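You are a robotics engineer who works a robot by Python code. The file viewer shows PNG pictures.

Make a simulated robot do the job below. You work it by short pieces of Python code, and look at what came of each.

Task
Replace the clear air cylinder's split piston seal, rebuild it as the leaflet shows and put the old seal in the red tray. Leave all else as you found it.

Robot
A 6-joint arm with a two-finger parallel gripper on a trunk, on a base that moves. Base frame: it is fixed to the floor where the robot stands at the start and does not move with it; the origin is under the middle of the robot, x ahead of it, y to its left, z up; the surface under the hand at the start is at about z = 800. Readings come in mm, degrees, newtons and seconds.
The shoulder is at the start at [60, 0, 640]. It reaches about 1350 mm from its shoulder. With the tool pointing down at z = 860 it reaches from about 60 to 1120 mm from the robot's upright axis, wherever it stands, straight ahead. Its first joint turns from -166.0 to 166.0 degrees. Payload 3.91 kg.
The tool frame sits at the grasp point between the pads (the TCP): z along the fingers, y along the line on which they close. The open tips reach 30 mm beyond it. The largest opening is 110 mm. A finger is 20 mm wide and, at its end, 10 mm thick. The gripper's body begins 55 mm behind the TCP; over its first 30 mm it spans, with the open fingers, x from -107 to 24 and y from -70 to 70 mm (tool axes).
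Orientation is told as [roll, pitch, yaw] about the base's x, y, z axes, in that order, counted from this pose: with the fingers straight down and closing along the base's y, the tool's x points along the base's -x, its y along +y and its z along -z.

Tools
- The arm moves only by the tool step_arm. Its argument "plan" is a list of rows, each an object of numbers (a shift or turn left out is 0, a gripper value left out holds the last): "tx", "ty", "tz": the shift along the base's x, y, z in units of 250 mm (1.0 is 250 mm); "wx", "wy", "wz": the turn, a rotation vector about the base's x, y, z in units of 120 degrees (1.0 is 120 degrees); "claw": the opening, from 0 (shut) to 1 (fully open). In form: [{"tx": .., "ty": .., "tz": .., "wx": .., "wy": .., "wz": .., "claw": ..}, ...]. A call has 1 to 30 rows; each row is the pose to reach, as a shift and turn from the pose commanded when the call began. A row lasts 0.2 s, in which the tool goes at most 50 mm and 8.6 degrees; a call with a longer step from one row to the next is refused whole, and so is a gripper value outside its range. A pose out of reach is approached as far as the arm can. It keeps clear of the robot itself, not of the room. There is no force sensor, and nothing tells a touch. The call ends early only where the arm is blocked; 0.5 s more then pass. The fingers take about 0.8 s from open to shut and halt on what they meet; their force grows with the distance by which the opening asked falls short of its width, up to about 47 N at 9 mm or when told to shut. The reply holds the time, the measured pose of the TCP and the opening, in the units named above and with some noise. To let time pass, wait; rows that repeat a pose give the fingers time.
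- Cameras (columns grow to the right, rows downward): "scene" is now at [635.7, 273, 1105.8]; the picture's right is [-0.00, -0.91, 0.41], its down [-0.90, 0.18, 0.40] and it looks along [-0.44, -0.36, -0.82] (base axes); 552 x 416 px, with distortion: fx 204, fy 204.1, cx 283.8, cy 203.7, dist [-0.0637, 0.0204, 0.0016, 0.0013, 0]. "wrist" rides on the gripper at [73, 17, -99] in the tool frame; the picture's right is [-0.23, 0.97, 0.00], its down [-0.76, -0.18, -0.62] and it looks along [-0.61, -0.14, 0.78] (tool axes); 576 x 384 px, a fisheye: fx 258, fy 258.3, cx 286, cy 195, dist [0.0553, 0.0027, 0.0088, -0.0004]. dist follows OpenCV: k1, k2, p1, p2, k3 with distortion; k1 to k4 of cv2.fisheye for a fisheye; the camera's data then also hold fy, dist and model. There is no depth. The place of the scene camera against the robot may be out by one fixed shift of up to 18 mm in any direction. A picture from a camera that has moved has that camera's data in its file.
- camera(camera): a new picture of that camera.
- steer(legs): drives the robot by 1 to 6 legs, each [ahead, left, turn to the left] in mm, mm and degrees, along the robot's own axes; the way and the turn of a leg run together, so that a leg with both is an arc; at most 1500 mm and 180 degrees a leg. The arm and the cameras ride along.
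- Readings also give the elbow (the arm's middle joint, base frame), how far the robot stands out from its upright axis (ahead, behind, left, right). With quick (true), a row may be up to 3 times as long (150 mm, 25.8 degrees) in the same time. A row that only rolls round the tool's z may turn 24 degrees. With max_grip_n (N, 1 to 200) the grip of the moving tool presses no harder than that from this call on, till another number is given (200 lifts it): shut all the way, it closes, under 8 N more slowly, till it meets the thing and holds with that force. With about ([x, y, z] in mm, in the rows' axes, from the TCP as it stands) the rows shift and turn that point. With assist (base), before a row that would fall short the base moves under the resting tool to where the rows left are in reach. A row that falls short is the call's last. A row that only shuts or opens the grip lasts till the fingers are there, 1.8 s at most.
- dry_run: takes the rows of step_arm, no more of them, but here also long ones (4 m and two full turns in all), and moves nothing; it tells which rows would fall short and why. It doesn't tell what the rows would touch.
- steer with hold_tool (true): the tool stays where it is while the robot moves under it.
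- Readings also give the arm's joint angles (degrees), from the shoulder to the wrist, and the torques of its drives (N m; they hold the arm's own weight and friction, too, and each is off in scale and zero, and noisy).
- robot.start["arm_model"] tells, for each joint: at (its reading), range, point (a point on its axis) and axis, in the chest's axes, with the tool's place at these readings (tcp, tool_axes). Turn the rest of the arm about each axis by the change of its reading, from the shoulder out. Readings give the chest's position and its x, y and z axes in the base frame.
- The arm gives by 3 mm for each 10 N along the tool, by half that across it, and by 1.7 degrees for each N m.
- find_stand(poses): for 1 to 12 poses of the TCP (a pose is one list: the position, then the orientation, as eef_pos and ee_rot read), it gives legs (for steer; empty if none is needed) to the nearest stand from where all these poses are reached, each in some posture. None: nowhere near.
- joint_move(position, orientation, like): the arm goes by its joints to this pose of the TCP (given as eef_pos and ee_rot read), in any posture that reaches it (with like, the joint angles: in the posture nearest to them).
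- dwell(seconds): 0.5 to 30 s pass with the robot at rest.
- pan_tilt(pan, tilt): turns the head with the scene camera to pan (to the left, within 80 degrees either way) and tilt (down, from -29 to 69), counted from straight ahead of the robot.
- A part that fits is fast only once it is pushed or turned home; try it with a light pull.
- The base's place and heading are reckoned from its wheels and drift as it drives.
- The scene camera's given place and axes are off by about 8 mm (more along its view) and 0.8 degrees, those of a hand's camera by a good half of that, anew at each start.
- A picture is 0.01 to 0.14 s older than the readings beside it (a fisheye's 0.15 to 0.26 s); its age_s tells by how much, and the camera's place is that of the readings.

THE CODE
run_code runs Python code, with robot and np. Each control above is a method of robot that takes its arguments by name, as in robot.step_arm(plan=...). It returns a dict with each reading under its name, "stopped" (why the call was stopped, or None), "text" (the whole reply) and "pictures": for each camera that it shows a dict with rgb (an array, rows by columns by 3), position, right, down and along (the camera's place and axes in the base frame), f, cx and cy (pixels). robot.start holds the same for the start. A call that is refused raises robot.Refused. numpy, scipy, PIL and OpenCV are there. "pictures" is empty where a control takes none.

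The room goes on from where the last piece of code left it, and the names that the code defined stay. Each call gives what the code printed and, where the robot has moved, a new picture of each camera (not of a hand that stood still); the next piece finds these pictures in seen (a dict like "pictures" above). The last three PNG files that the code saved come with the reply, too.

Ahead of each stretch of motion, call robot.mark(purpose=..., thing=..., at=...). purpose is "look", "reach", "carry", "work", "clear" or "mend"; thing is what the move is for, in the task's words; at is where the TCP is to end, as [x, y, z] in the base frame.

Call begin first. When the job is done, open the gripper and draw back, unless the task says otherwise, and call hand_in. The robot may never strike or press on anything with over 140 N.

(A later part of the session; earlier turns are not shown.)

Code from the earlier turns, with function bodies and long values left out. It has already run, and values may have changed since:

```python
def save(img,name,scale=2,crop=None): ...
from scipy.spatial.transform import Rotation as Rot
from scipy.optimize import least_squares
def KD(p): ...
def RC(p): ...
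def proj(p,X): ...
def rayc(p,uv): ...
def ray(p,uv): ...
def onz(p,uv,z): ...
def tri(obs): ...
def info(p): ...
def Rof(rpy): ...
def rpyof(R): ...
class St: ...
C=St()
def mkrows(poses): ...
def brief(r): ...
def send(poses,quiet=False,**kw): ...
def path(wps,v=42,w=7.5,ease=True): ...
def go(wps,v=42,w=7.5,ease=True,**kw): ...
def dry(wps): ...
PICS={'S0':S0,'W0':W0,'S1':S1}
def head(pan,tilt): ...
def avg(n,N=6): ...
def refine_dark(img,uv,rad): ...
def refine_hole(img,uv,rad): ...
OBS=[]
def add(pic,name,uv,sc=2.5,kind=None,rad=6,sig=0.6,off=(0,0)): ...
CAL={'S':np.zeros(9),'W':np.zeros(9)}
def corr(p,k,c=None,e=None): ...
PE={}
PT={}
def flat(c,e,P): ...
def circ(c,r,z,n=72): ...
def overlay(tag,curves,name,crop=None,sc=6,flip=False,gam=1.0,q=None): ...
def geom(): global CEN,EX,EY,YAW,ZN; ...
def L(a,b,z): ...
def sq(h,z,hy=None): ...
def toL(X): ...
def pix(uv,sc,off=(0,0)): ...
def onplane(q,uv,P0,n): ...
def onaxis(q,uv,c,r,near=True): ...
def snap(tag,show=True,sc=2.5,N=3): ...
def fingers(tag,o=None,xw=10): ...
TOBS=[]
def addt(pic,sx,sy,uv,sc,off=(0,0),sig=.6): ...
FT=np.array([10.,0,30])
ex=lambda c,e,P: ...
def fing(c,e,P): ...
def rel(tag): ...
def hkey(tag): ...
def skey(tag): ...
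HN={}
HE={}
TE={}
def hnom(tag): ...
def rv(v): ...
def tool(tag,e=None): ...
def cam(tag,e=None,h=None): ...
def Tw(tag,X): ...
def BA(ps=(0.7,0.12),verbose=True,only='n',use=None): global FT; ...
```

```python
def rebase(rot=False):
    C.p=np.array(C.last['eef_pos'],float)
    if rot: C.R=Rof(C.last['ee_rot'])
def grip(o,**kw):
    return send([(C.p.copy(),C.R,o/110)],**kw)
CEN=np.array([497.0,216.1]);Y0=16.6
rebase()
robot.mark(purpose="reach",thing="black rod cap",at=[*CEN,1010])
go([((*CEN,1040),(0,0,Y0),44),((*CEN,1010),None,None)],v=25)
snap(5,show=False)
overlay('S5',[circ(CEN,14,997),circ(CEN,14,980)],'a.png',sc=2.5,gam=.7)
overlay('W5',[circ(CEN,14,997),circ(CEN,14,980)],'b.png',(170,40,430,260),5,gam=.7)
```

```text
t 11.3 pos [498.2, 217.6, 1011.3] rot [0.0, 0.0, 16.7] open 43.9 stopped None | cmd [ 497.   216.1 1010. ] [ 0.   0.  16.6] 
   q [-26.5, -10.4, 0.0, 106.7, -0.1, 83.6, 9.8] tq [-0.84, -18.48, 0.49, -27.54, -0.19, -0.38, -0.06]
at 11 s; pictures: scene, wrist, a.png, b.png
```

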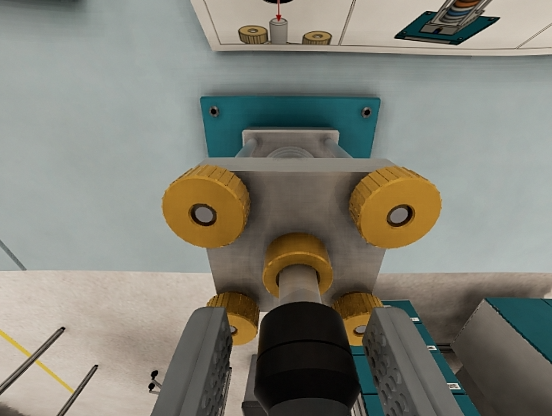

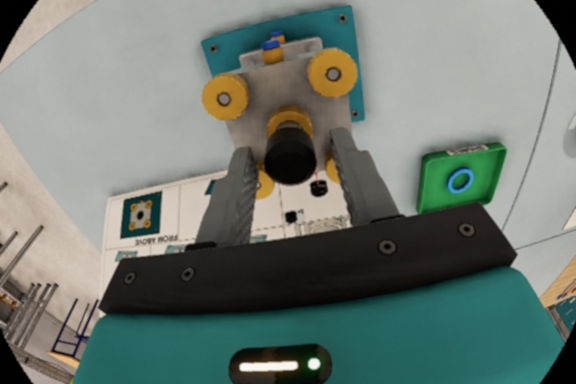

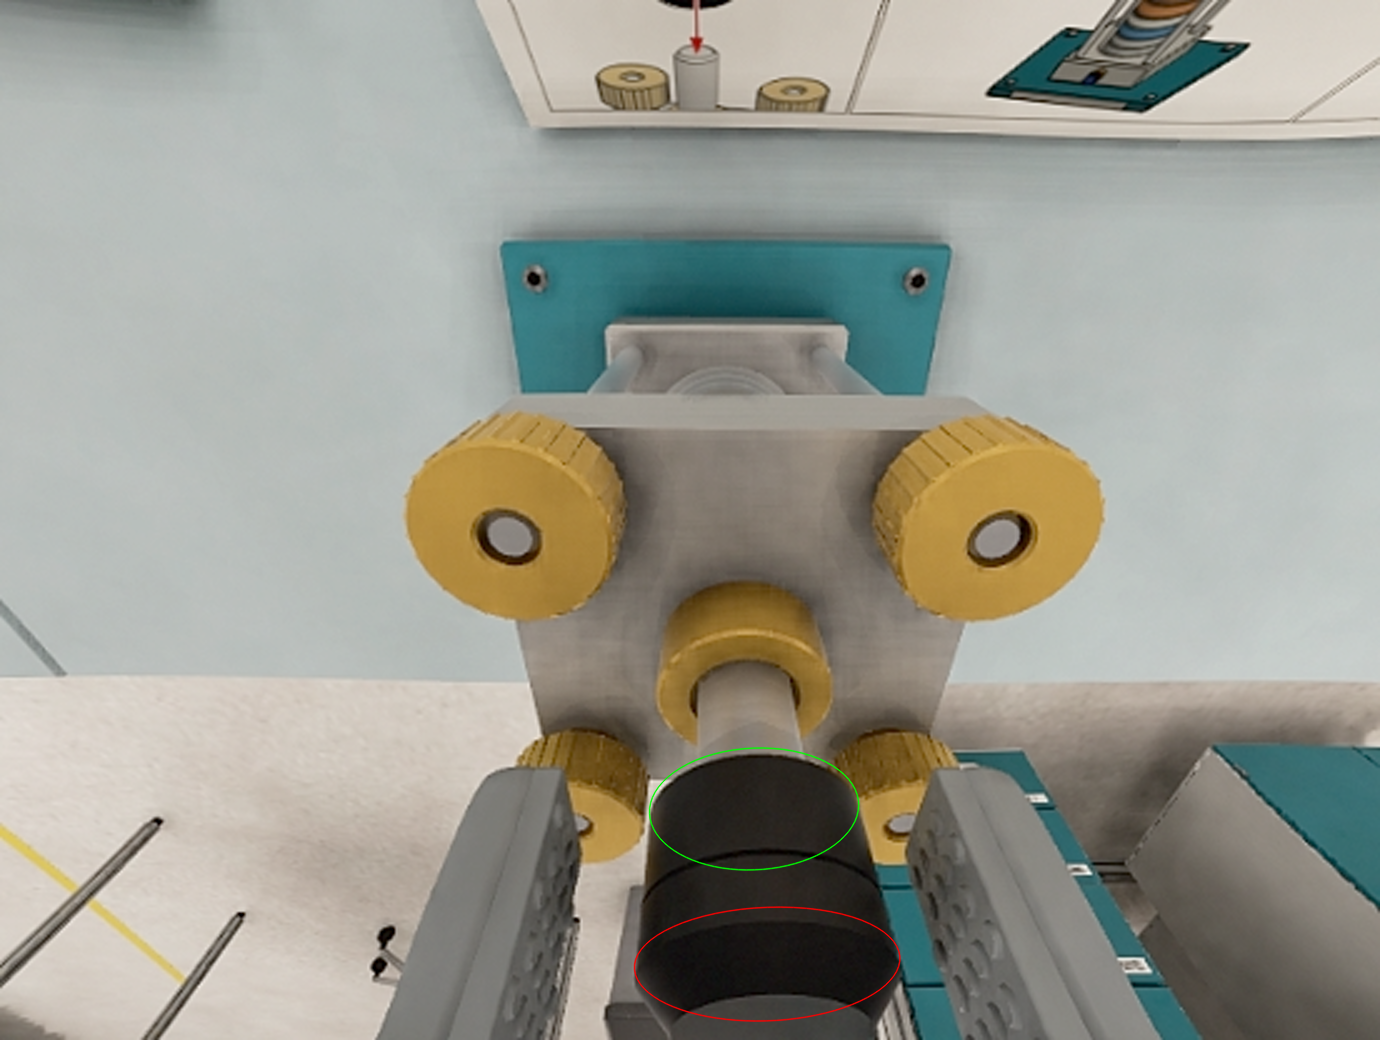

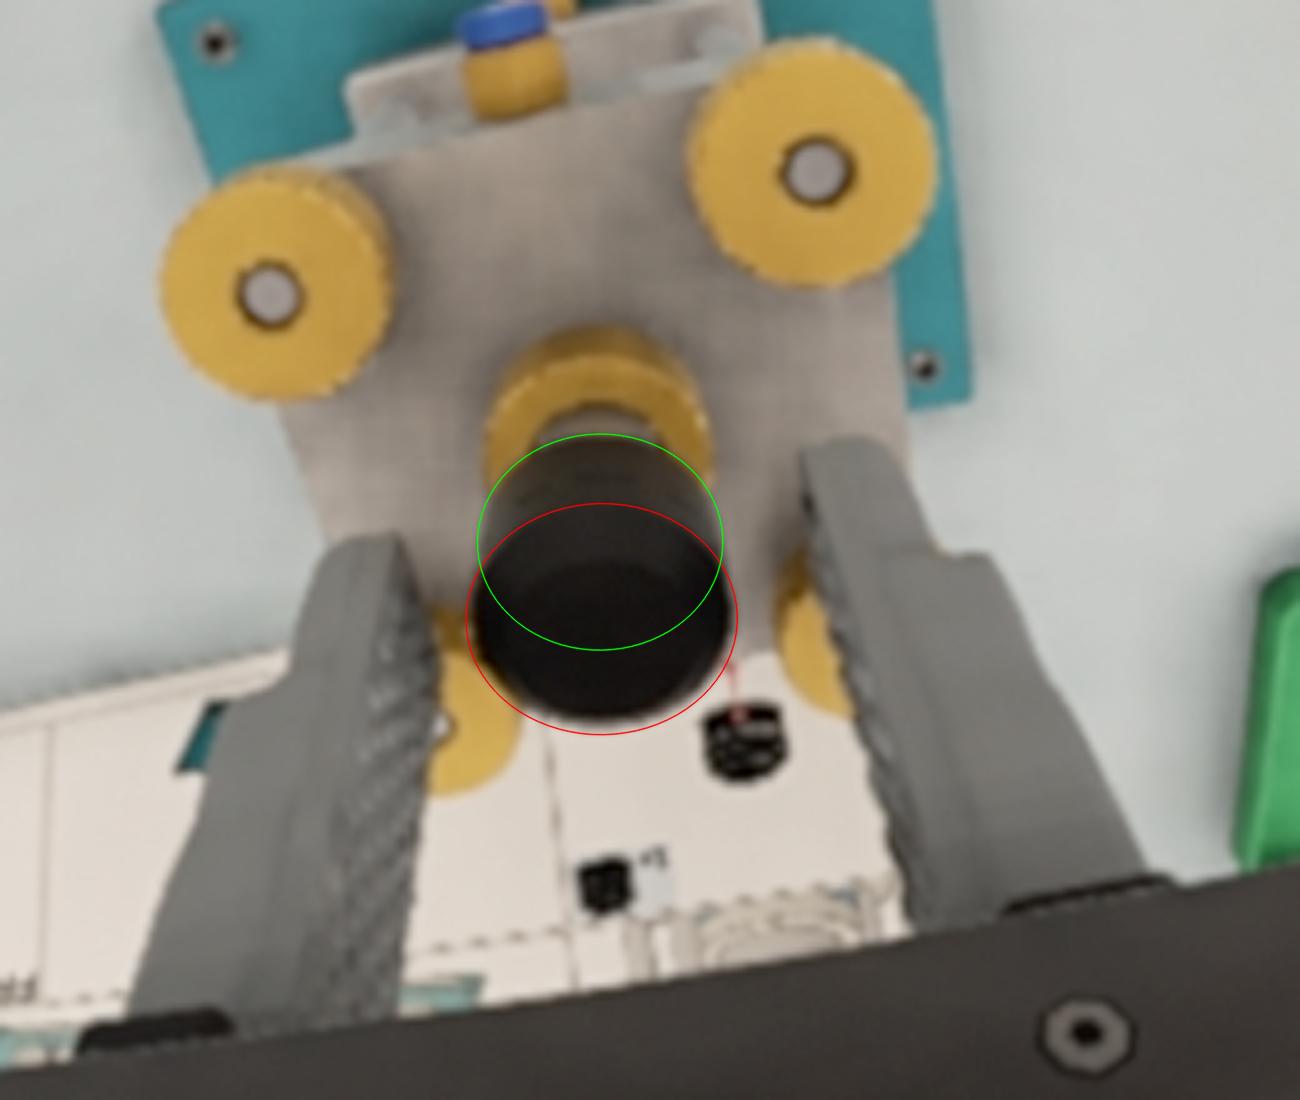

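```python
rebase()
send([(np.r_[CEN,1010],C.R,38/110)])
r=grip(0)
robot.mark(purpose="work",thing="black rod cap",at=[*CEN,1027])
go([(C.p+[0,0,17],None,None)],v=5)
snap(6,show=False)
overlay('S6',[circ(CEN,8,980)],'a.png',sc=2.5,gam=.7)
overlay('W6',[circ(CEN,8,980)],'b.png',(170,20,430,260),5,gam=.7)
```

```text
t 12.0 pos [497.0, 215.8, 1009.8] rot [-0.2, 0.0, 16.6] open 38.0 stopped None | cmd [ 497.   216.1 1010. ] [ 0.   0.  16.6] 
   q [-26.4, -10.6, 0.0, 106.9, -0.1, 83.6, 9.7] tq [-0.26, -17.33, 1.86, -27.95, -0.2, 0.0, 0.12]
t 12.6 pos [497.0, 216.0, 1009.7] rot [-0.2, 0.0, 16.6] open 26.7 stopped None | cmd [ 497.   216.1 1010. ] [ 0.   0.  16.6] 
   q [-26.4, -10.5, 0.0, 106.9, -0.1, 83.7, 9.7] tq [-0.39, -17.04, 0.56, -27.37, -0.04, -0.24, 0.09]
t 13.9 pos [495.9, 216.4, 1028.2] rot [-0.2, 0.0, 16.6] open 26.7 stopped None | cmd [ 497.   216.1 1027. ] [ 0.   0.  16.6] 
   q [-26.4, -10.6, 0.0, 105.2, -0.1, 85.5, 9.7] tq [-0.7, -19.44, 1.16, -29.7, -0.11, -0.02, 0.11]
at 14 s; pictures: scene, wrist, a.png, b.png
```

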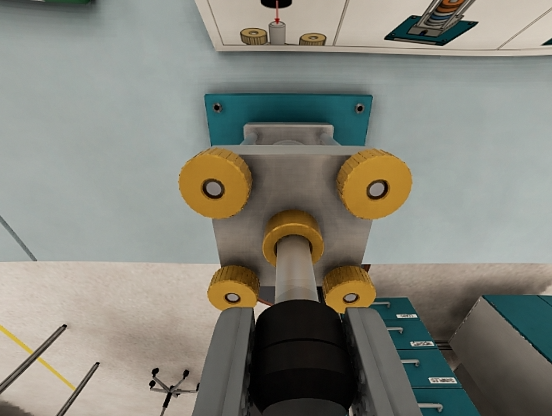

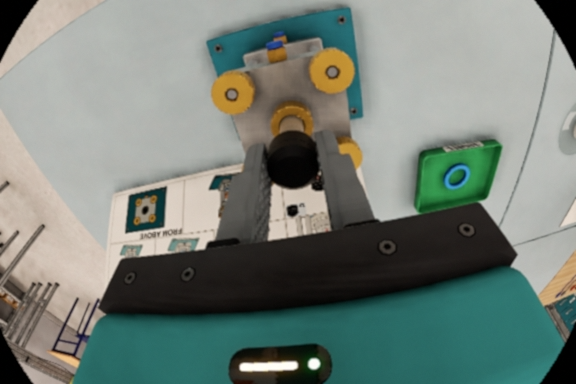

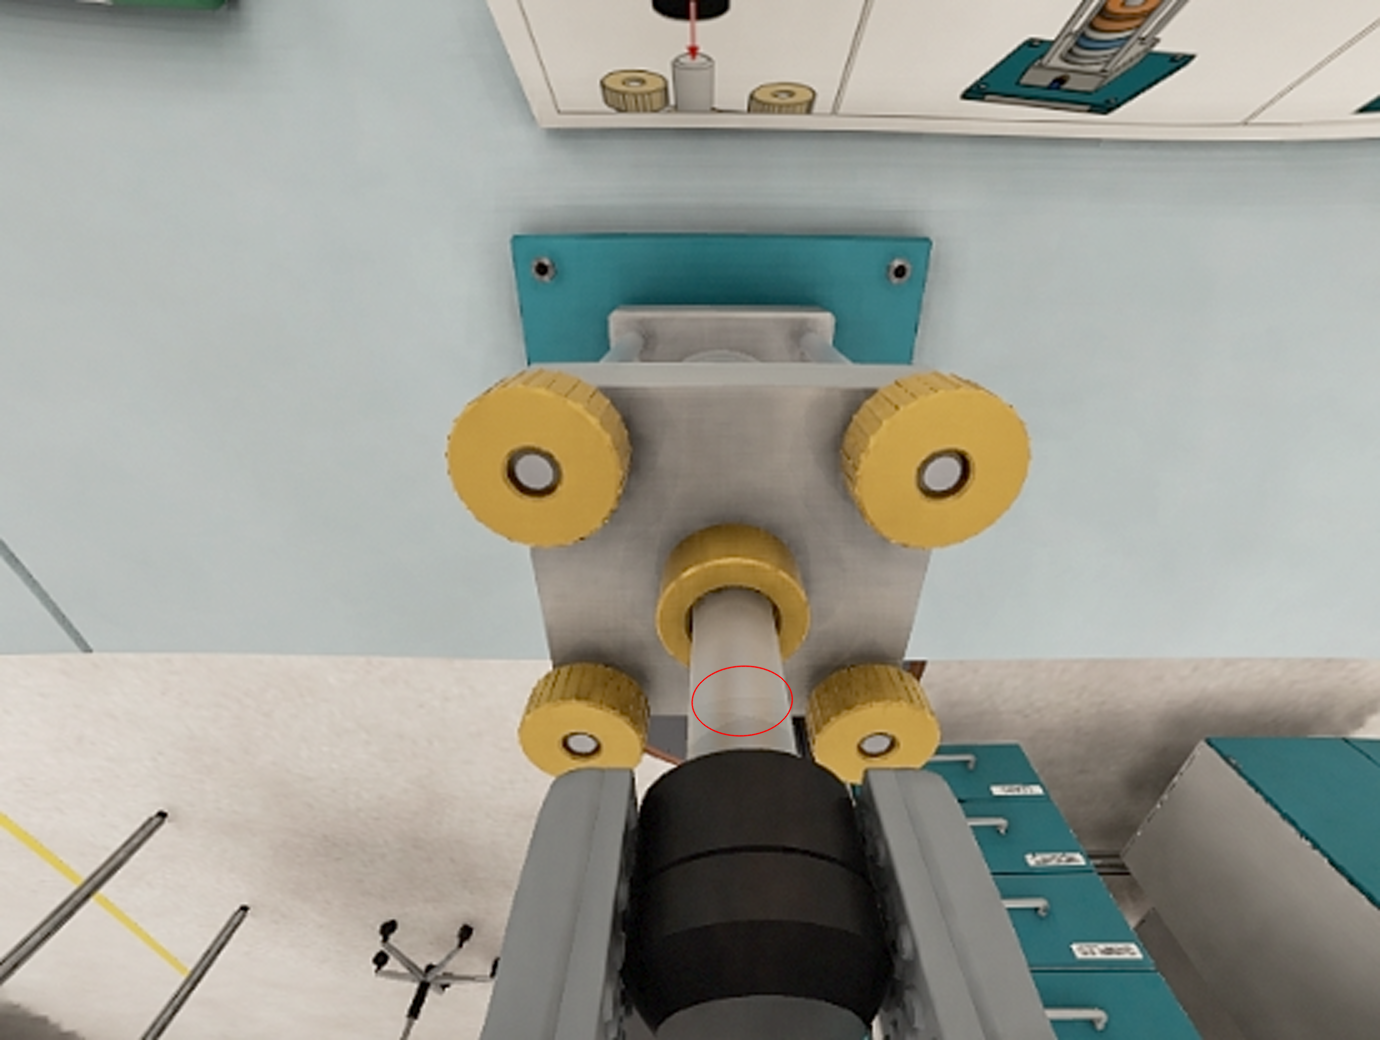

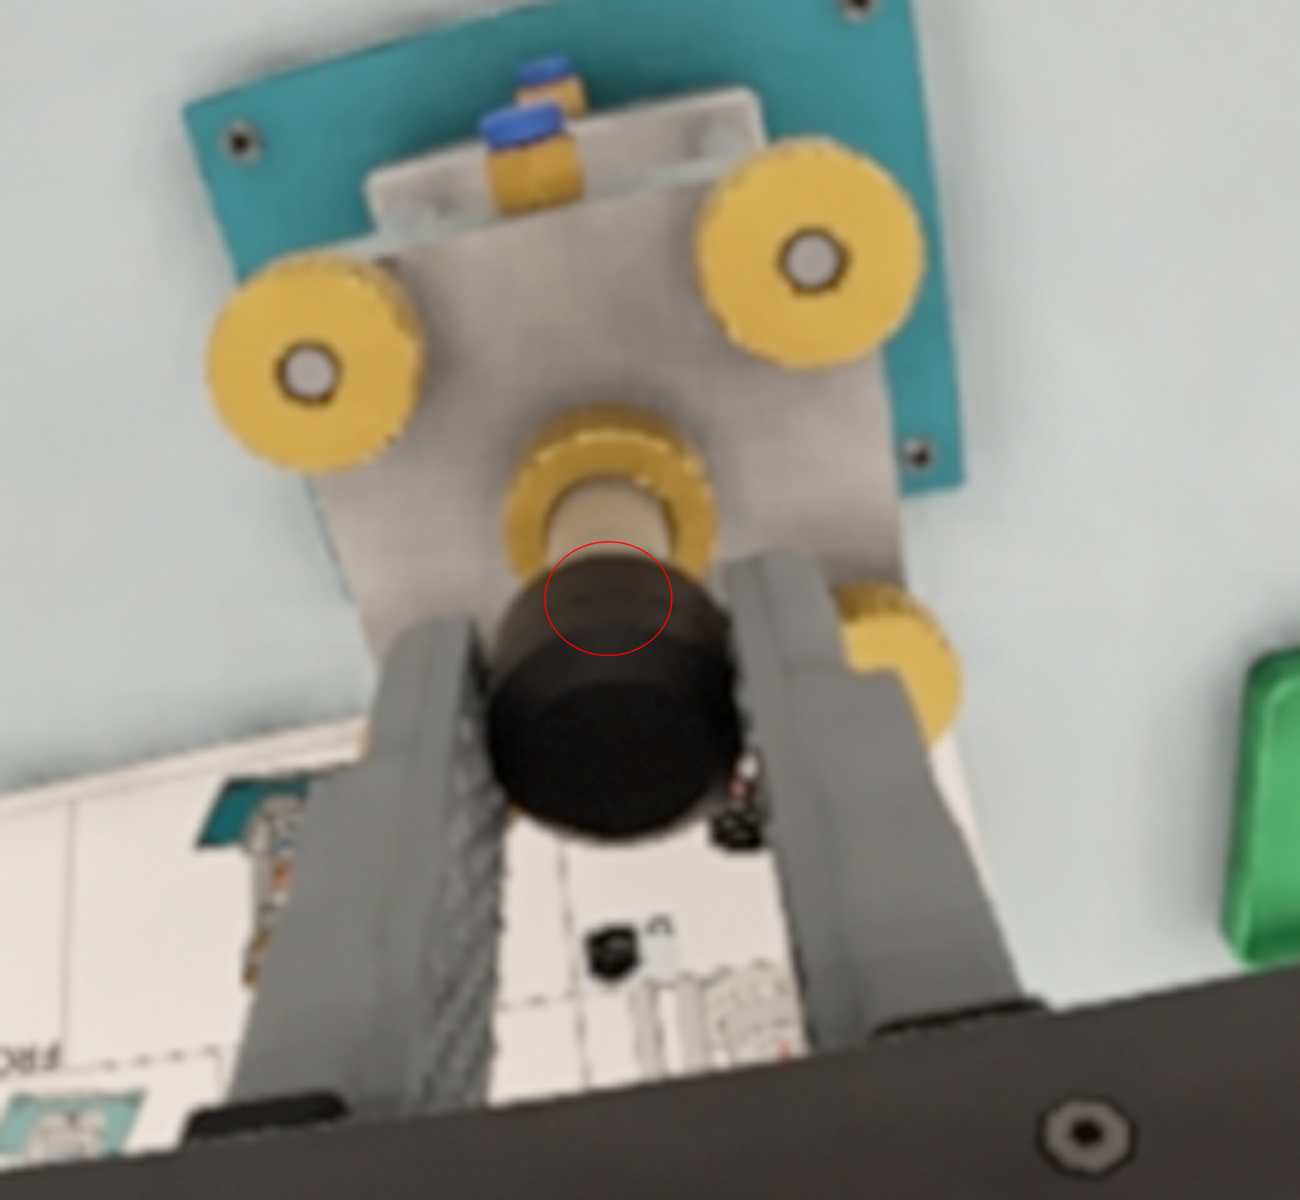

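```python
robot.mark(purpose="work",thing="black rod cap",at=[*CEN,1060])
go([(C.p+[0.5,0,18],None,None)],v=8)
go([(C.p+[0,0,7],None,None)],v=4)
go([(C.p+[0,0,6],None,None)],v=4)
snap(7,show=False)
overlay('S7',[circ(CEN,8,980)],'a.png',sc=2.5,gam=.7)
overlay('W7',[circ(CEN,8,980)],'b.png',(170,20,430,260),5,gam=.7)
```

```text
t 15.1 pos [497.4, 217.5, 1046.1] rot [-0.3, 0.1, 16.6] open 26.7 stopped None | cmd [ 497.5  216.1 1045. ] [ 0.   0.  16.6] 
   q [-26.5, -10.4, 0.0, 103.1, -0.2, 87.4, 9.8] tq [-0.68, -20.24, 0.46, -30.51, 0.1, -0.26, 0.17]
t 16.1 pos [496.4, 217.6, 1053.1] rot [-0.2, 0.0, 16.6] open 26.7 stopped None | cmd [ 497.5  216.1 1052. ] [ 0.   0.  16.6] 
   q [-26.5, -10.5, 0.0, 102.3, -0.1, 88.2, 9.8] tq [-0.18, -16.49, 0.04, -27.02, 0.01, -0.2, 0.1]
t 16.9 pos [498.6, 215.4, 1057.7] rot [-0.2, 0.0, 16.6] open 26.7 stopped None | cmd [ 497.5  216.1 1058. ] [ 0.   0.  16.6] 
   q [-26.4, -10.4, 0.0, 101.8, -0.1, 88.7, 9.7] tq [-1.13, -17.65, 0.35, -28.1, -0.2, -0.11, -0.01]
at 17 s; pictures: scene, wrist, a.png, b.png
```

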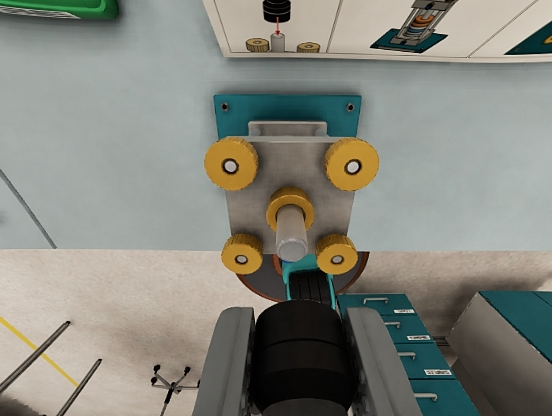

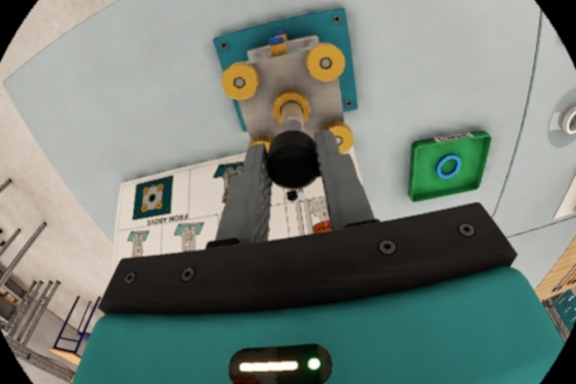

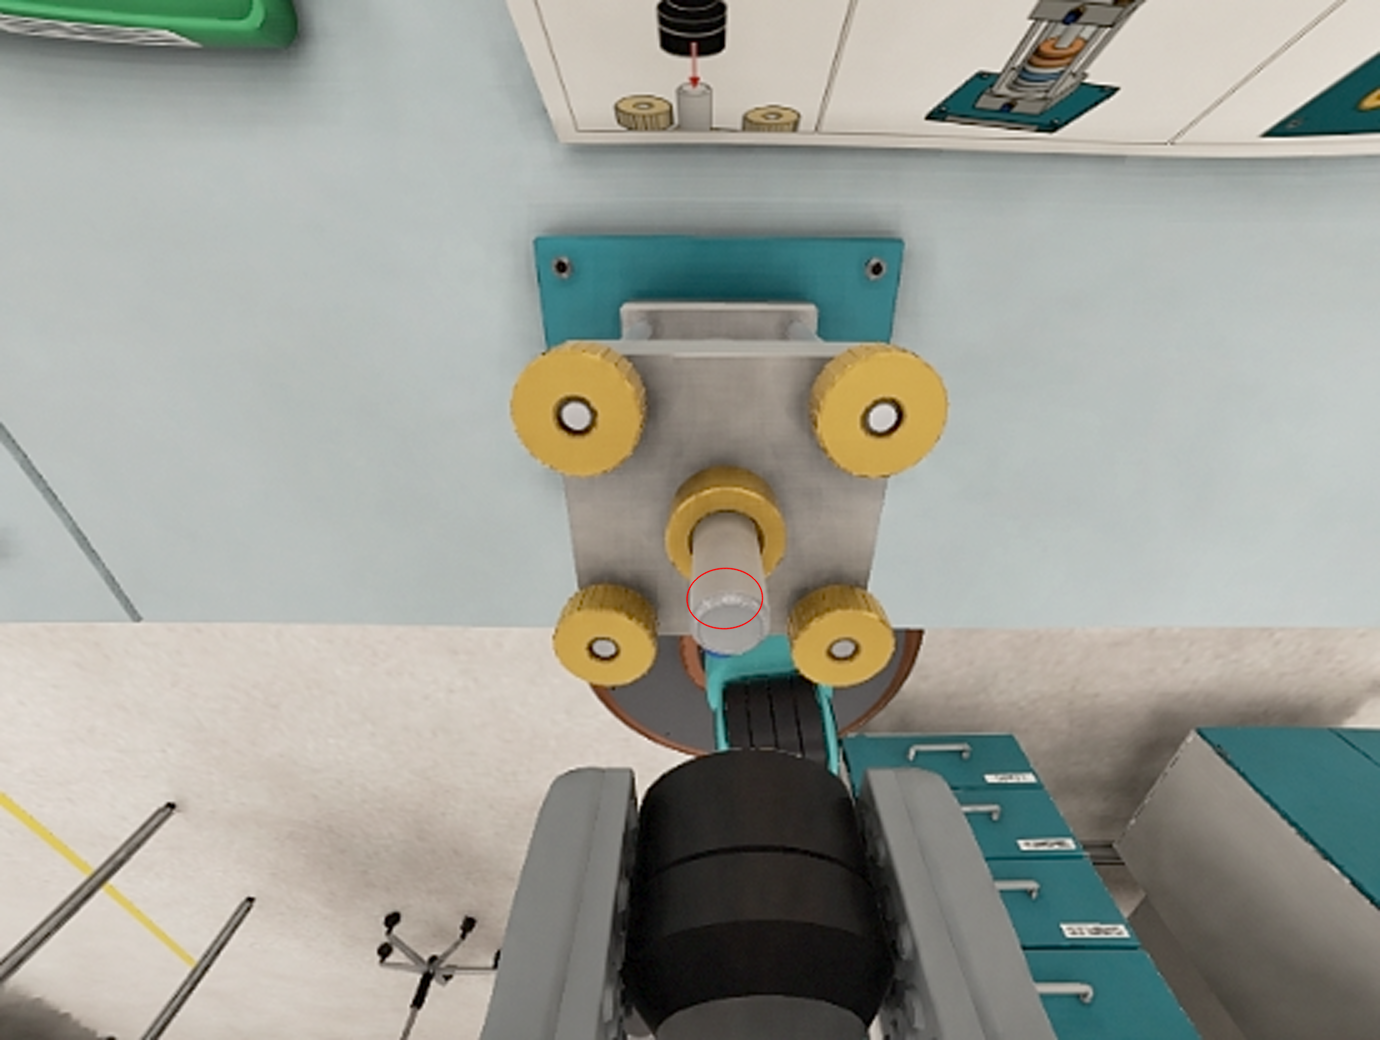

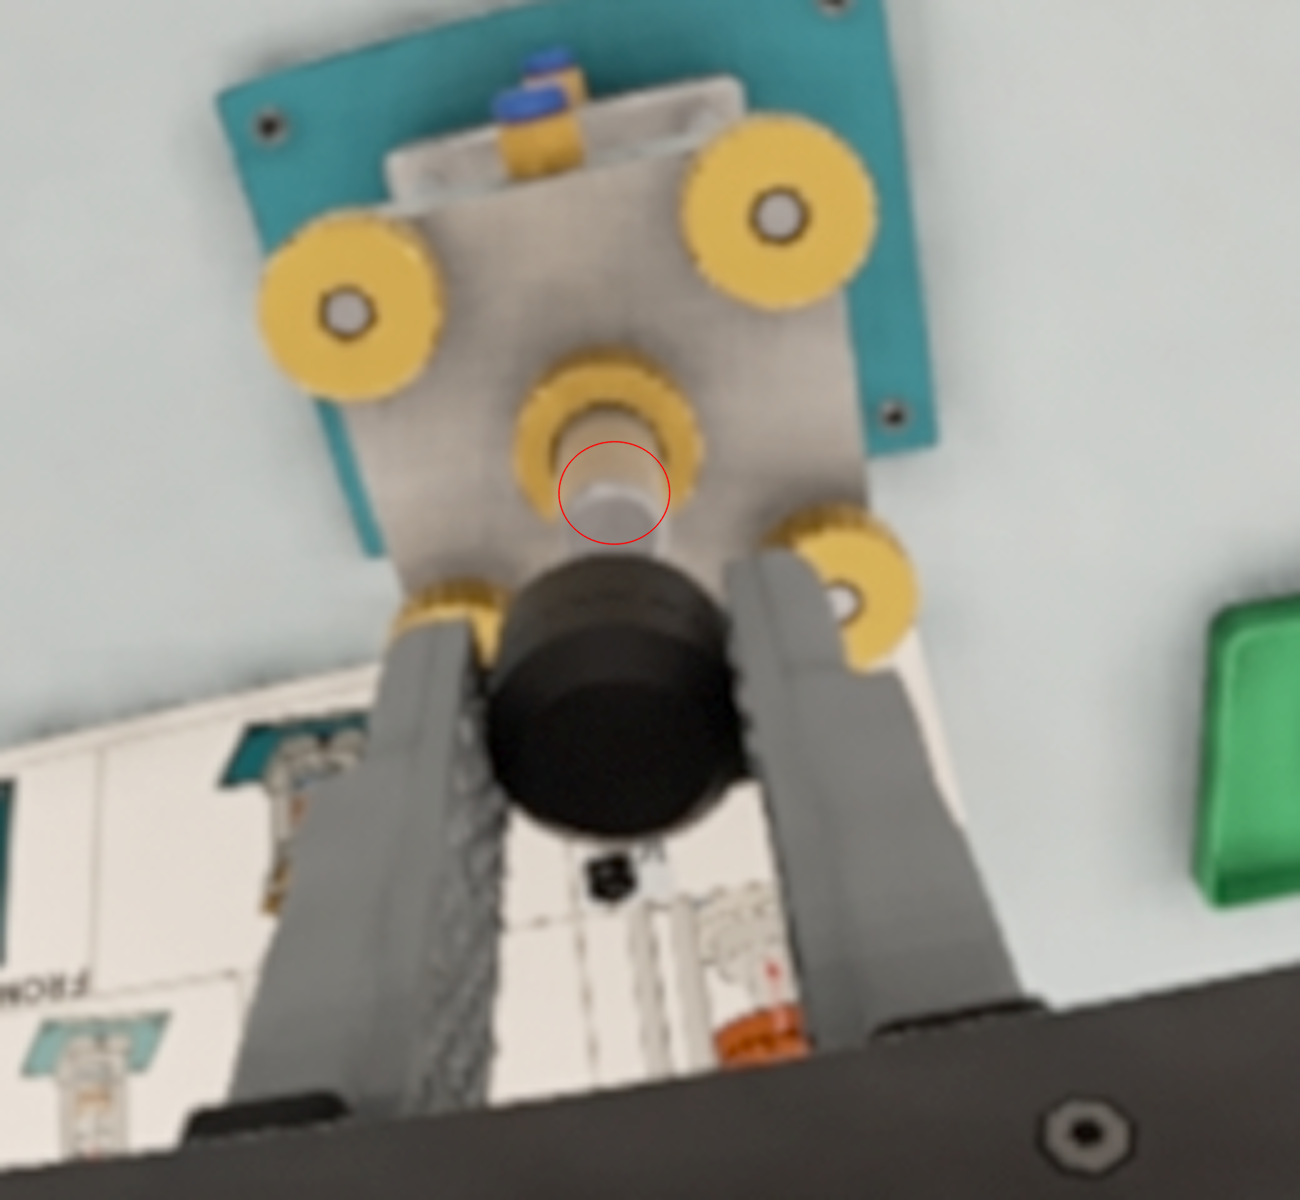

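```python
def refine(img,uv,rad,kind):
    x0=int(max(0,uv[0]-3*rad));y0=int(max(0,uv[1]-3*rad));sub=img[y0:int(uv[1]+3*rad)+1,x0:int(uv[0]+3*rad)+1]
    return (refine_dark if kind=='s' else refine_hole)(sub,np.array(uv)-[x0,y0],rad)+[x0,y0]
def auto(tag,names):
    q=cam(tag)
    for n in names:
        uv=proj(q,PT[n])[0]; d=np.linalg.norm(PT[n]-q['position']); R_=8.0 if n[0]=='n' else 7.0
        rad=np.max(np.linalg.norm(proj(q,circ(PT[n],R_,PT[n][2],12))-uv,axis=1))
        if not(4<uv[0]<q['rgb'].shape[1]-4 and 4<uv[1]<q['rgb'].shape[0]-4): continue
        u2=refine(q['rgb'],uv,rad,n[0])
        OBS[:]=[o for o in OBS if not(o[0]==tag and o[1]==n)]
        if np.isfinite(u2).all() and np.linalg.norm(u2-uv)<1.2*rad: OBS.append((tag,n,u2,.35))
def pnp(k,ps=(2,.3)):
    O=[o for o in OBS if o[0][1:]==str(k) and o[1] in PT]
    def f(e):
        r=[e/np.repeat(ps,3)]
        for t in {o[0] for o in O}:
            oo=[o for o in O if o[0]==t];r.append(((proj(cam(t,e),[PT[o[1]] for o in oo])-[o[2] for o in oo])/np.array([o[3] for o in oo])[:,None]).ravel())
        return np.concatenate(r)
    sol=least_squares(f,np.zeros(6),loss='soft_l1',f_scale=1.5);TE[str(k)]=sol.x
    t,R=tool('W'+str(k));p=PICS['W'+str(k)]
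    print(k,'seen',t,rpyof(R),'read',p['tcp'],p['rot'],'cmd',p['cmd'][0],'|',' '.join('%s%s:%.1f'%(o[0][0],o[1],np.linalg.norm(proj(cam(o[0]),PT[o[1]])[0]-o[2])) for o in O))
    return t,R
auto('S5',['nBL','nBR','sBL','sBR']);auto('W5',['nFL','nFR','sFL','sFR','sBL'])
for k in(6,7):
    auto('S%d'%k,['nBL','nBR','nFL','nFR','sBL','sBR']);auto('W%d'%k,['nFL','nFR','sFL','sFR','sBL'])
for k in(4,5,6,7): pnp(k); print('   rel',rel('W%d'%k)[0],rel('S%d'%k)[0])
```

```text
4 seen [ 484.7   213.18 1064.99] [ 0.14 -0.09 16.67] read [ 484.9  212.4 1064.3] [ 0.1 -0.1 16.7] cmd [ 487.82  215.7  1065.  ] | SnBL:0.2 SnBR:0.2 SnFL:0.2 SnFR:0.1 SsBL:0.2 SsBR:0.1 SleafBL:0.3 Sedge:0.5 WnFR:0.1 WnFL:0.3 WnBR:0.3 WsFR:0.2 WsFL:0.4 WsBL:0.5 Wseal:0.3 WleafBR:0.6
   rel [ 73.14  18.2  -98.6 ] [-52.13   1.1  -14.41]
5 seen [ 498.22  217.99 1010.65] [ 0.11  0.1  16.72] read [ 498.2  217.6 1011.3] [ 0.   0.  16.7] cmd [ 497.   216.1 1010. ] | SnBL:0.1 SnBR:0.1 SsBL:0.5 SsBR:0.1 WnFL:0.4 WnFR:1.2 WsFL:0.6 WsFR:0.4 WsBL:3.4
   rel [ 73.9   17.47 -98.3 ] [-52.4    0.67 -12.8 ]
6 seen [ 496.15  216.28 1026.21] [-0.01  0.05 16.67] read [ 495.9  216.4 1028.2] [-0.2  0.  16.6] cmd [ 497.   216.1 1027. ] | SnBL:0.4 SnBR:1.6 SnFL:9.8 SnFR:9.6 SsBL:0.0 SsBR:0.3 WnFL:0.5 WnFR:1.1 WsFL:0.5 WsFR:0.2 WsBL:2.8
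   rel [ 73.18  18.45 -97.36] [-52.87  -0.15 -12.4 ]
7 seen [ 497.07  215.75 1057.59] [ 0.11  0.15 16.64] read [ 498.6  215.4 1057.7] [-0.2  0.  16.6] cmd [ 497.5  216.1 1058. ] | SnBL:0.4 SnBR:0.3 SnFL:0.1 SnFR:0.1 SsBL:0.2 SsBR:0.0 WnFL:0.4 WnFR:0.1 WsFL:0.4 WsFR:0.1 WsBL:0.2
   rel [ 75.32  17.94 -98.56] [-51.06   1.11 -13.7 ]
at 17 s; pictures: none, as the robot has not moved
```

```python
OBS[:]=[o for o in OBS if (o[0],o[1]) not in [('W5','sBL'),('W6','sBL'),('S6','nFL'),('S6','nFR'),('S6','nBR'),('W5','nFR'),('W6','nFR')]]
q=cam('W6');t,R=tool('W6')
for uv in[(725,565),(820,575),(848,668),(893,675),(965,850),(1020,985)]:
    X=onplane(q,pix(uv,5,(170,20)),t+R[:,0]*10,R[:,0]);print((X-t)@R)
C.p=np.array([497.0,215.9,1057.5])
ZT=801.0
SP={'knob':L(-110,-260,0)[:2],'BL':L(-45,-135,0)[:2],'BR':L(-45,-195,0)[:2],'FL':L(-105,-135,0)[:2],'FR':L(-105,-195,0)[:2],'tube':L(-30,-270,0)[:2],'cap':L(-80,-375,0)[:2]}
print(SP)
k=SP['knob']
robot.mark(purpose="carry",thing="black rod cap",at=[*k,ZT+31])
go([(L(-35,-110,1040),None,None),((*k,900),None,None),((*k,ZT+42),None,None)])
snap(8)
```

```text
[10.   14.57 28.38]
[10.   23.96 21.82]
[10.   23.53  2.37]
[10.   27.19 -0.2 ]
[ 10.    27.58 -25.92]
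[ 10.    27.95 -40.36]
{'knob': array([465.89, -64.49]), 'BL': array([492.46,  73.87]), 'BR': array([509.61,  16.37]), 'FL': array([434.96,  56.72]), 'FR': array([452.11,  -0.78]), 'tube': array([545.42, -51.21]), 'cap': array([ 527.51, -166.12])}
t 20.3 pos [467.4, -63.0, 841.7] rot [0.2, -0.2, 16.7] open 26.7 stopped None | cmd [465.89 -64.49 843.  ] [ 0.   0.  16.6] 
   q [8.9, -15.2, 0.0, 128.7, 0.1, 66.3, -25.7] tq [-0.09, -9.99, 0.44, -26.79, 0.04, -0.13, 0.03]
at 20 s; pictures: scene, wrist, S.png, W.png
```

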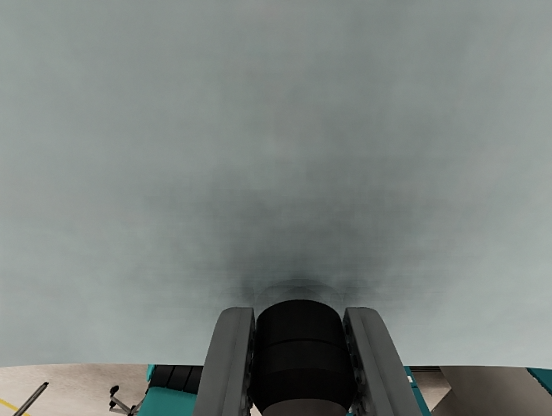

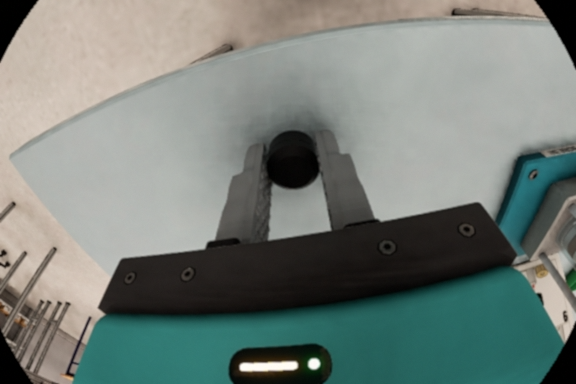

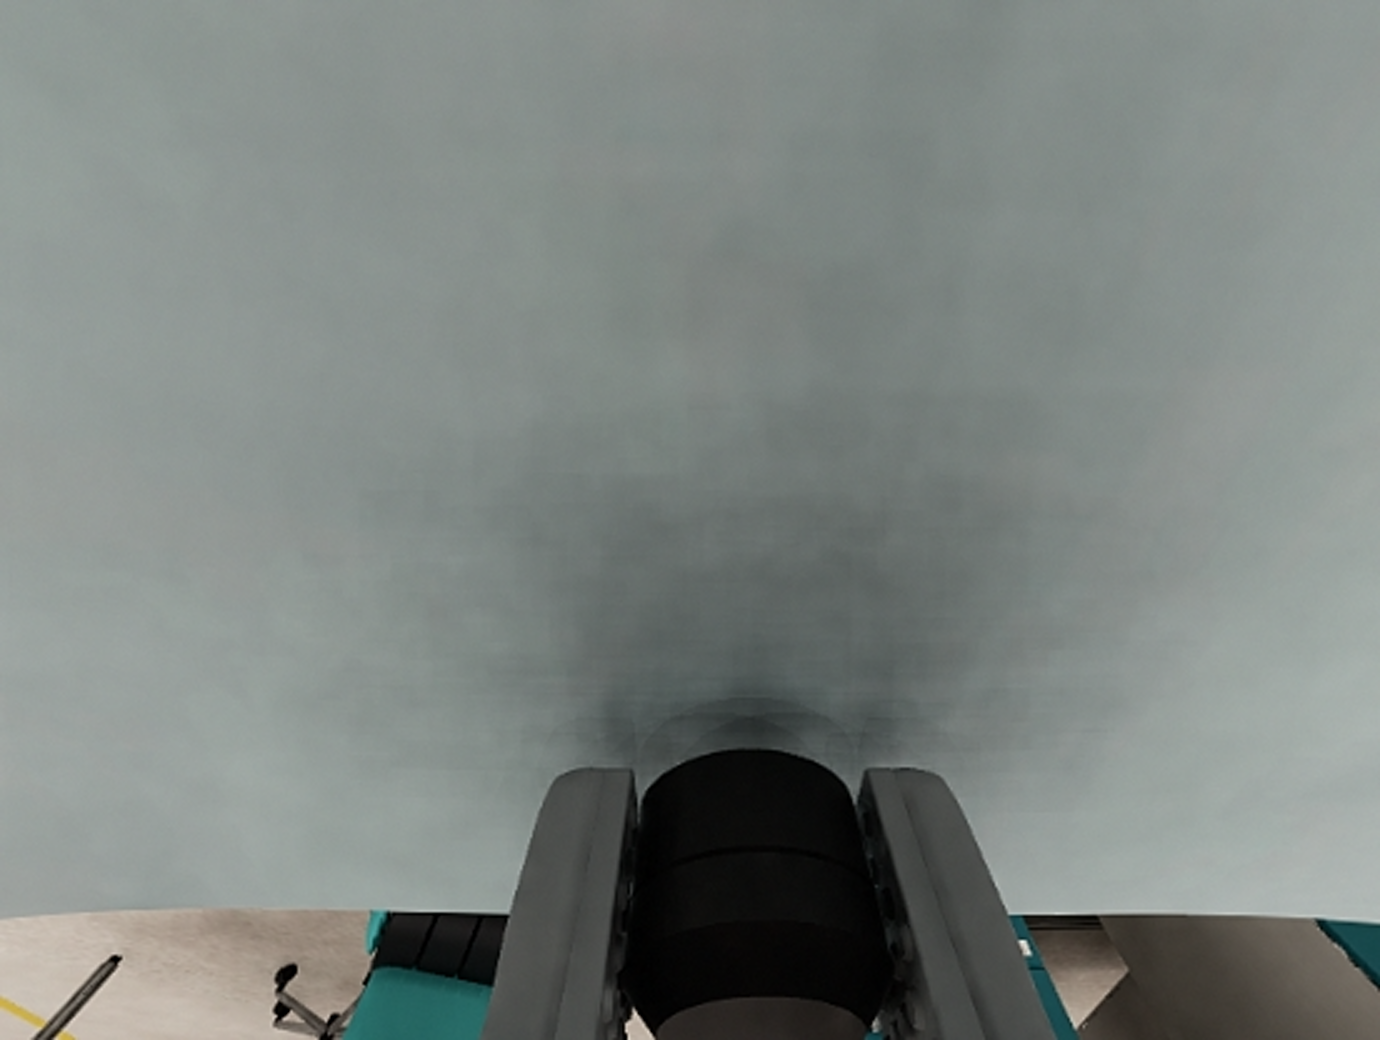

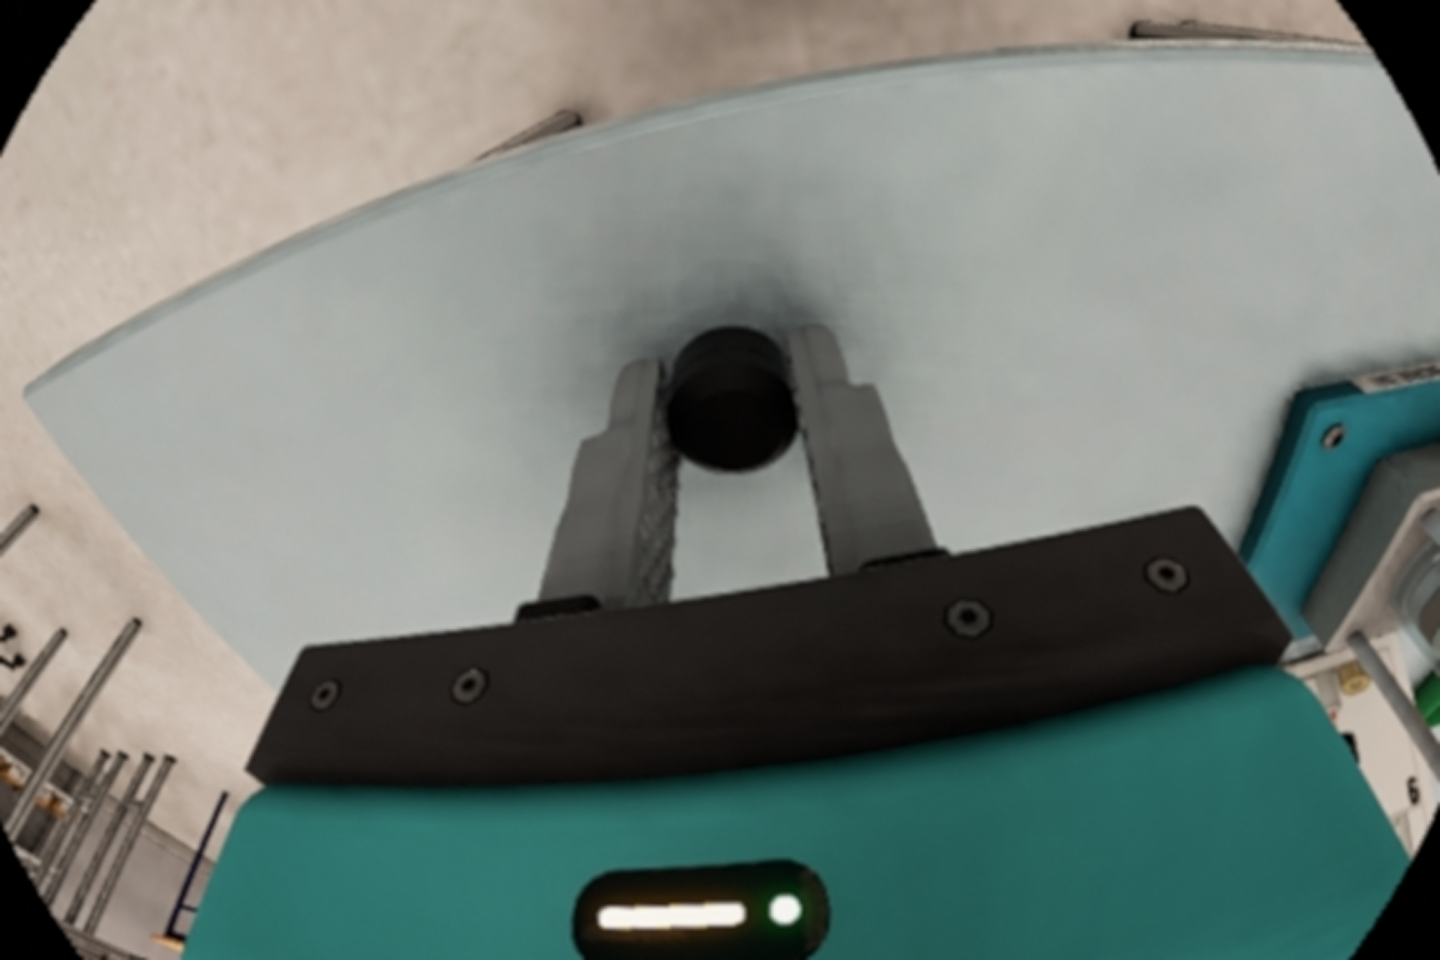

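```python
for z in(798,800,802,804):
    print(z,[toL(onz(cam('S8'),pix(u,2.5),z))[0].round(1) for u in[(300,909),(1100,914)]],[toL(onz(cam('W8'),pix(u,2.5),z))[0].round(1) for u in[(700,112),(1000,62)]],[toL(onz(cam('S7'),pix(u,2.5),z))[0].round(1) for u in[(300,625),(1100,629)]])
go([((*k,832.5),None,None)],v=6)
snap(9,show=False);save(PICS['S9']['rgb'],'a.png',5,(190,250,410,416))
```

```text
798 [np.float64(-167.4), np.float64(-168.3)] [np.float64(-165.2), np.float64(-165.7)] [np.float64(-170.4), np.float64(-171.1)]
800 [np.float64(-162.6), np.float64(-163.5)] [np.float64(-165.4), np.float64(-165.9)] [np.float64(-168.7), np.float64(-169.4)]
802 [np.float64(-157.9), np.float64(-158.8)] [np.float64(-165.6), np.float64(-166.1)] [np.float64(-166.9), np.float64(-167.6)]
804 [np.float64(-153.1), np.float64(-154.0)] [np.float64(-165.8), np.float64(-166.2)] [np.float64(-165.2), np.float64(-165.8)]
t 21.2 pos [466.7, -63.2, 833.4] rot [0.2, -0.2, 16.7] open 26.7 stopped None | cmd [465.89 -64.49 832.5 ] [ 0.   0.  16.6] 
   q [8.9, -15.0, 0.0, 129.5, 0.1, 65.4, -25.7] tq [-0.04, -10.23, 0.64, -25.72, 0.05, -0.29, 0.04]
at 21 s; pictures: scene, wrist, a.png
```

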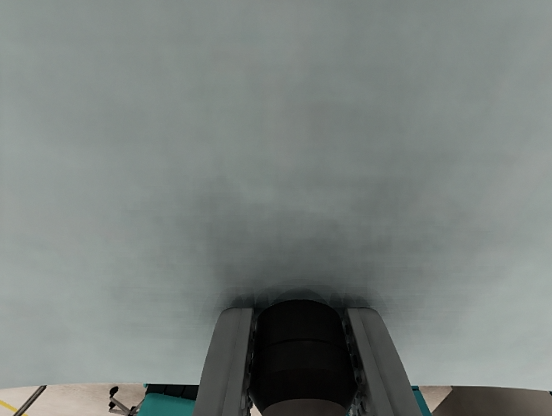

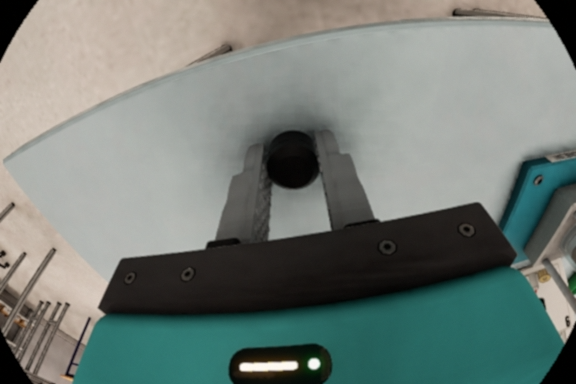

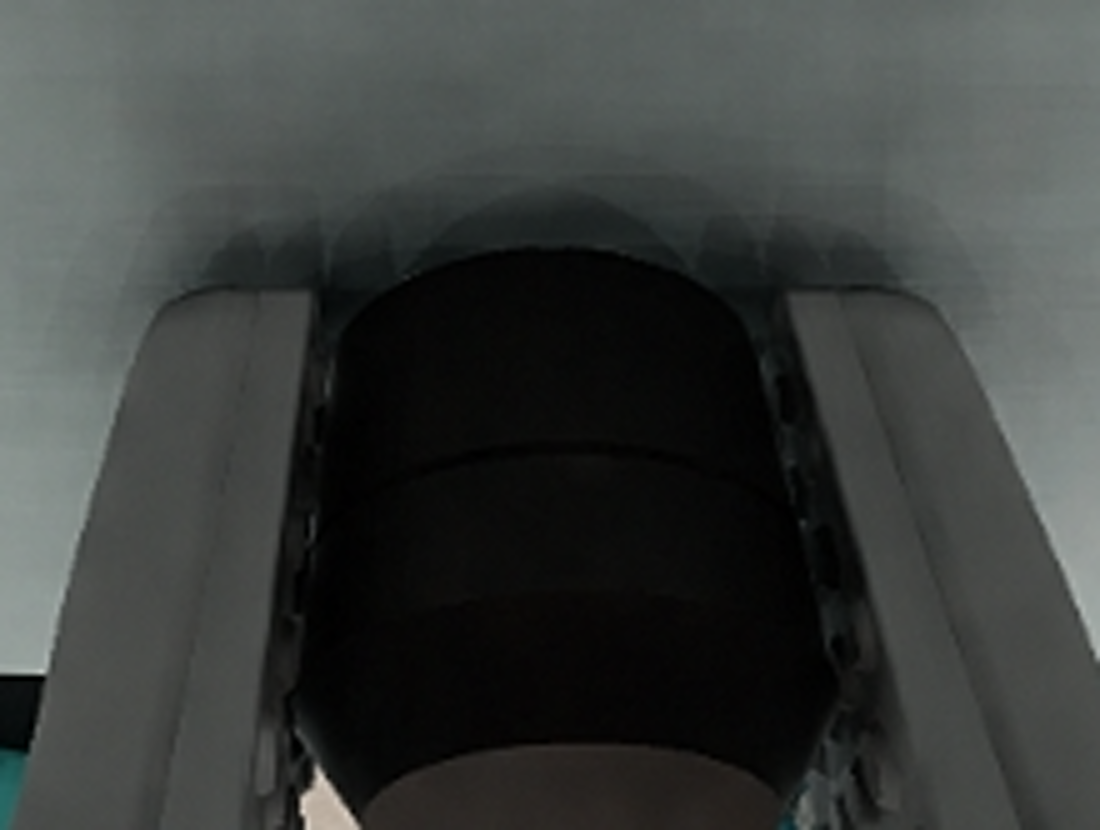

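```python
ZT=800.0
go([((*k,830.3),None,None)],v=6)
robot.mark(purpose="clear",thing="black rod cap",at=[*k,880])
grip(40)
NUT={n:(PT['n'+n][:2]+np.array([0.2,-0.2])) for n in('FR','FL','BR','BL')}
n=NUT['FR']
robot.mark(purpose="reach",thing="front right nut",at=[*n,979])
go([((*k,875),(0,0,5),None),((*(0.6*k+0.4*n),1010),(0,0,-60),None),((*n,1035),(0,0,-135),38),((*n,1010),(0,0,-140),None)],w=8.3)
print(C.last['stands out'])
snap(10)
auto('S10',['nBL','nBR','nFL','nFR']);auto('W10',['nFL','nFR','nBR','nBL','sFL','sFR','sBL','sBR']);pnp(10)
```

```text
t 21.8 pos [465.9, -63.3, 831.3] rot [0.2, -0.2, 16.7] open 26.7 stopped None | cmd [465.89 -64.49 830.3 ] [ 0.   0.  16.6] 
   q [9.0, -14.9, 0.0, 129.7, 0.1, 65.1, -25.8] tq [-0.65, -10.1, 0.55, -26.44, -0.07, -0.23, 0.13]
t 22.6 pos [466.1, -62.8, 831.3] rot [0.2, -0.1, 16.7] open 39.9 stopped None | cmd [465.89 -64.49 830.3 ] [ 0.   0.  16.6] 
   q [8.9, -14.9, 0.0, 129.6, 0.1, 65.1, -25.7] tq [0.66, -11.66, 0.28, -26.45, 0.05, -0.18, -0.04]
t 27.3 pos [475.9, 178.4, 1011.1] rot [0.1, -0.1, -139.8] open 39.1 stopped None | cmd [ 474.87  175.08 1010.  ] [   0.    0. -140.] 
   q [-23.3, -14.0, 0.0, 109.8, -0.3, 84.2, 163.1] tq [-0.1, -12.94, 0.94, -27.36, -0.2, 0.06, 0.03]
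[569.0, 305.0, 305.0, 305.0]
code8:11: RuntimeWarning: invalid value encountered in divide
  c=np.array([(w*xx).sum(),(w*yy).sum()])/w.sum()
Traceback (most recent call last):
  File "code22", line 12, in <module>
    auto('S10',['nBL','nBR','nFL','nFR']);auto('W10',['nFL','nFR','nBR','nBL','sFL','sFR','sBL','sBR']);pnp(10)
                                          ~~~~^^^^^^^^^^^^^^^^^^^^^^^^^^^^^^^^^^^^^^^^^^^^^^^^^^^^^^^^^
  File "code19", line 11, in auto
    u2=refine(q['rgb'],uv,rad,n[0])
  File "code19", line 4, in refine
    return (refine_dark if kind=='s' else refine_hole)(sub,np.array(uv)-[x0,y0],rad)+[x0,y0]
           ~~~~~~~~~~~~~~~~~~~~~~~~~~~~~~~~~~~~~~~~~~~^^^^^^^^^^^^^^^^^^^^^^^^^^^^^^
  File "code8", line 10, in refine_dark
    t=(g[...,1]+g[...,2])/2-g[...,0]; bg=np.percentile(t[m],85); w=np.clip((bg*0.7-t)/(bg*0.4),0,1)*m
                                         ~~~~~~~~~~~~~^^^^^^^^^
IndexError: index -1 is out of bounds for axis 0 with size 0
at 27 s; pictures: scene, wrist, S.png, W.png
```

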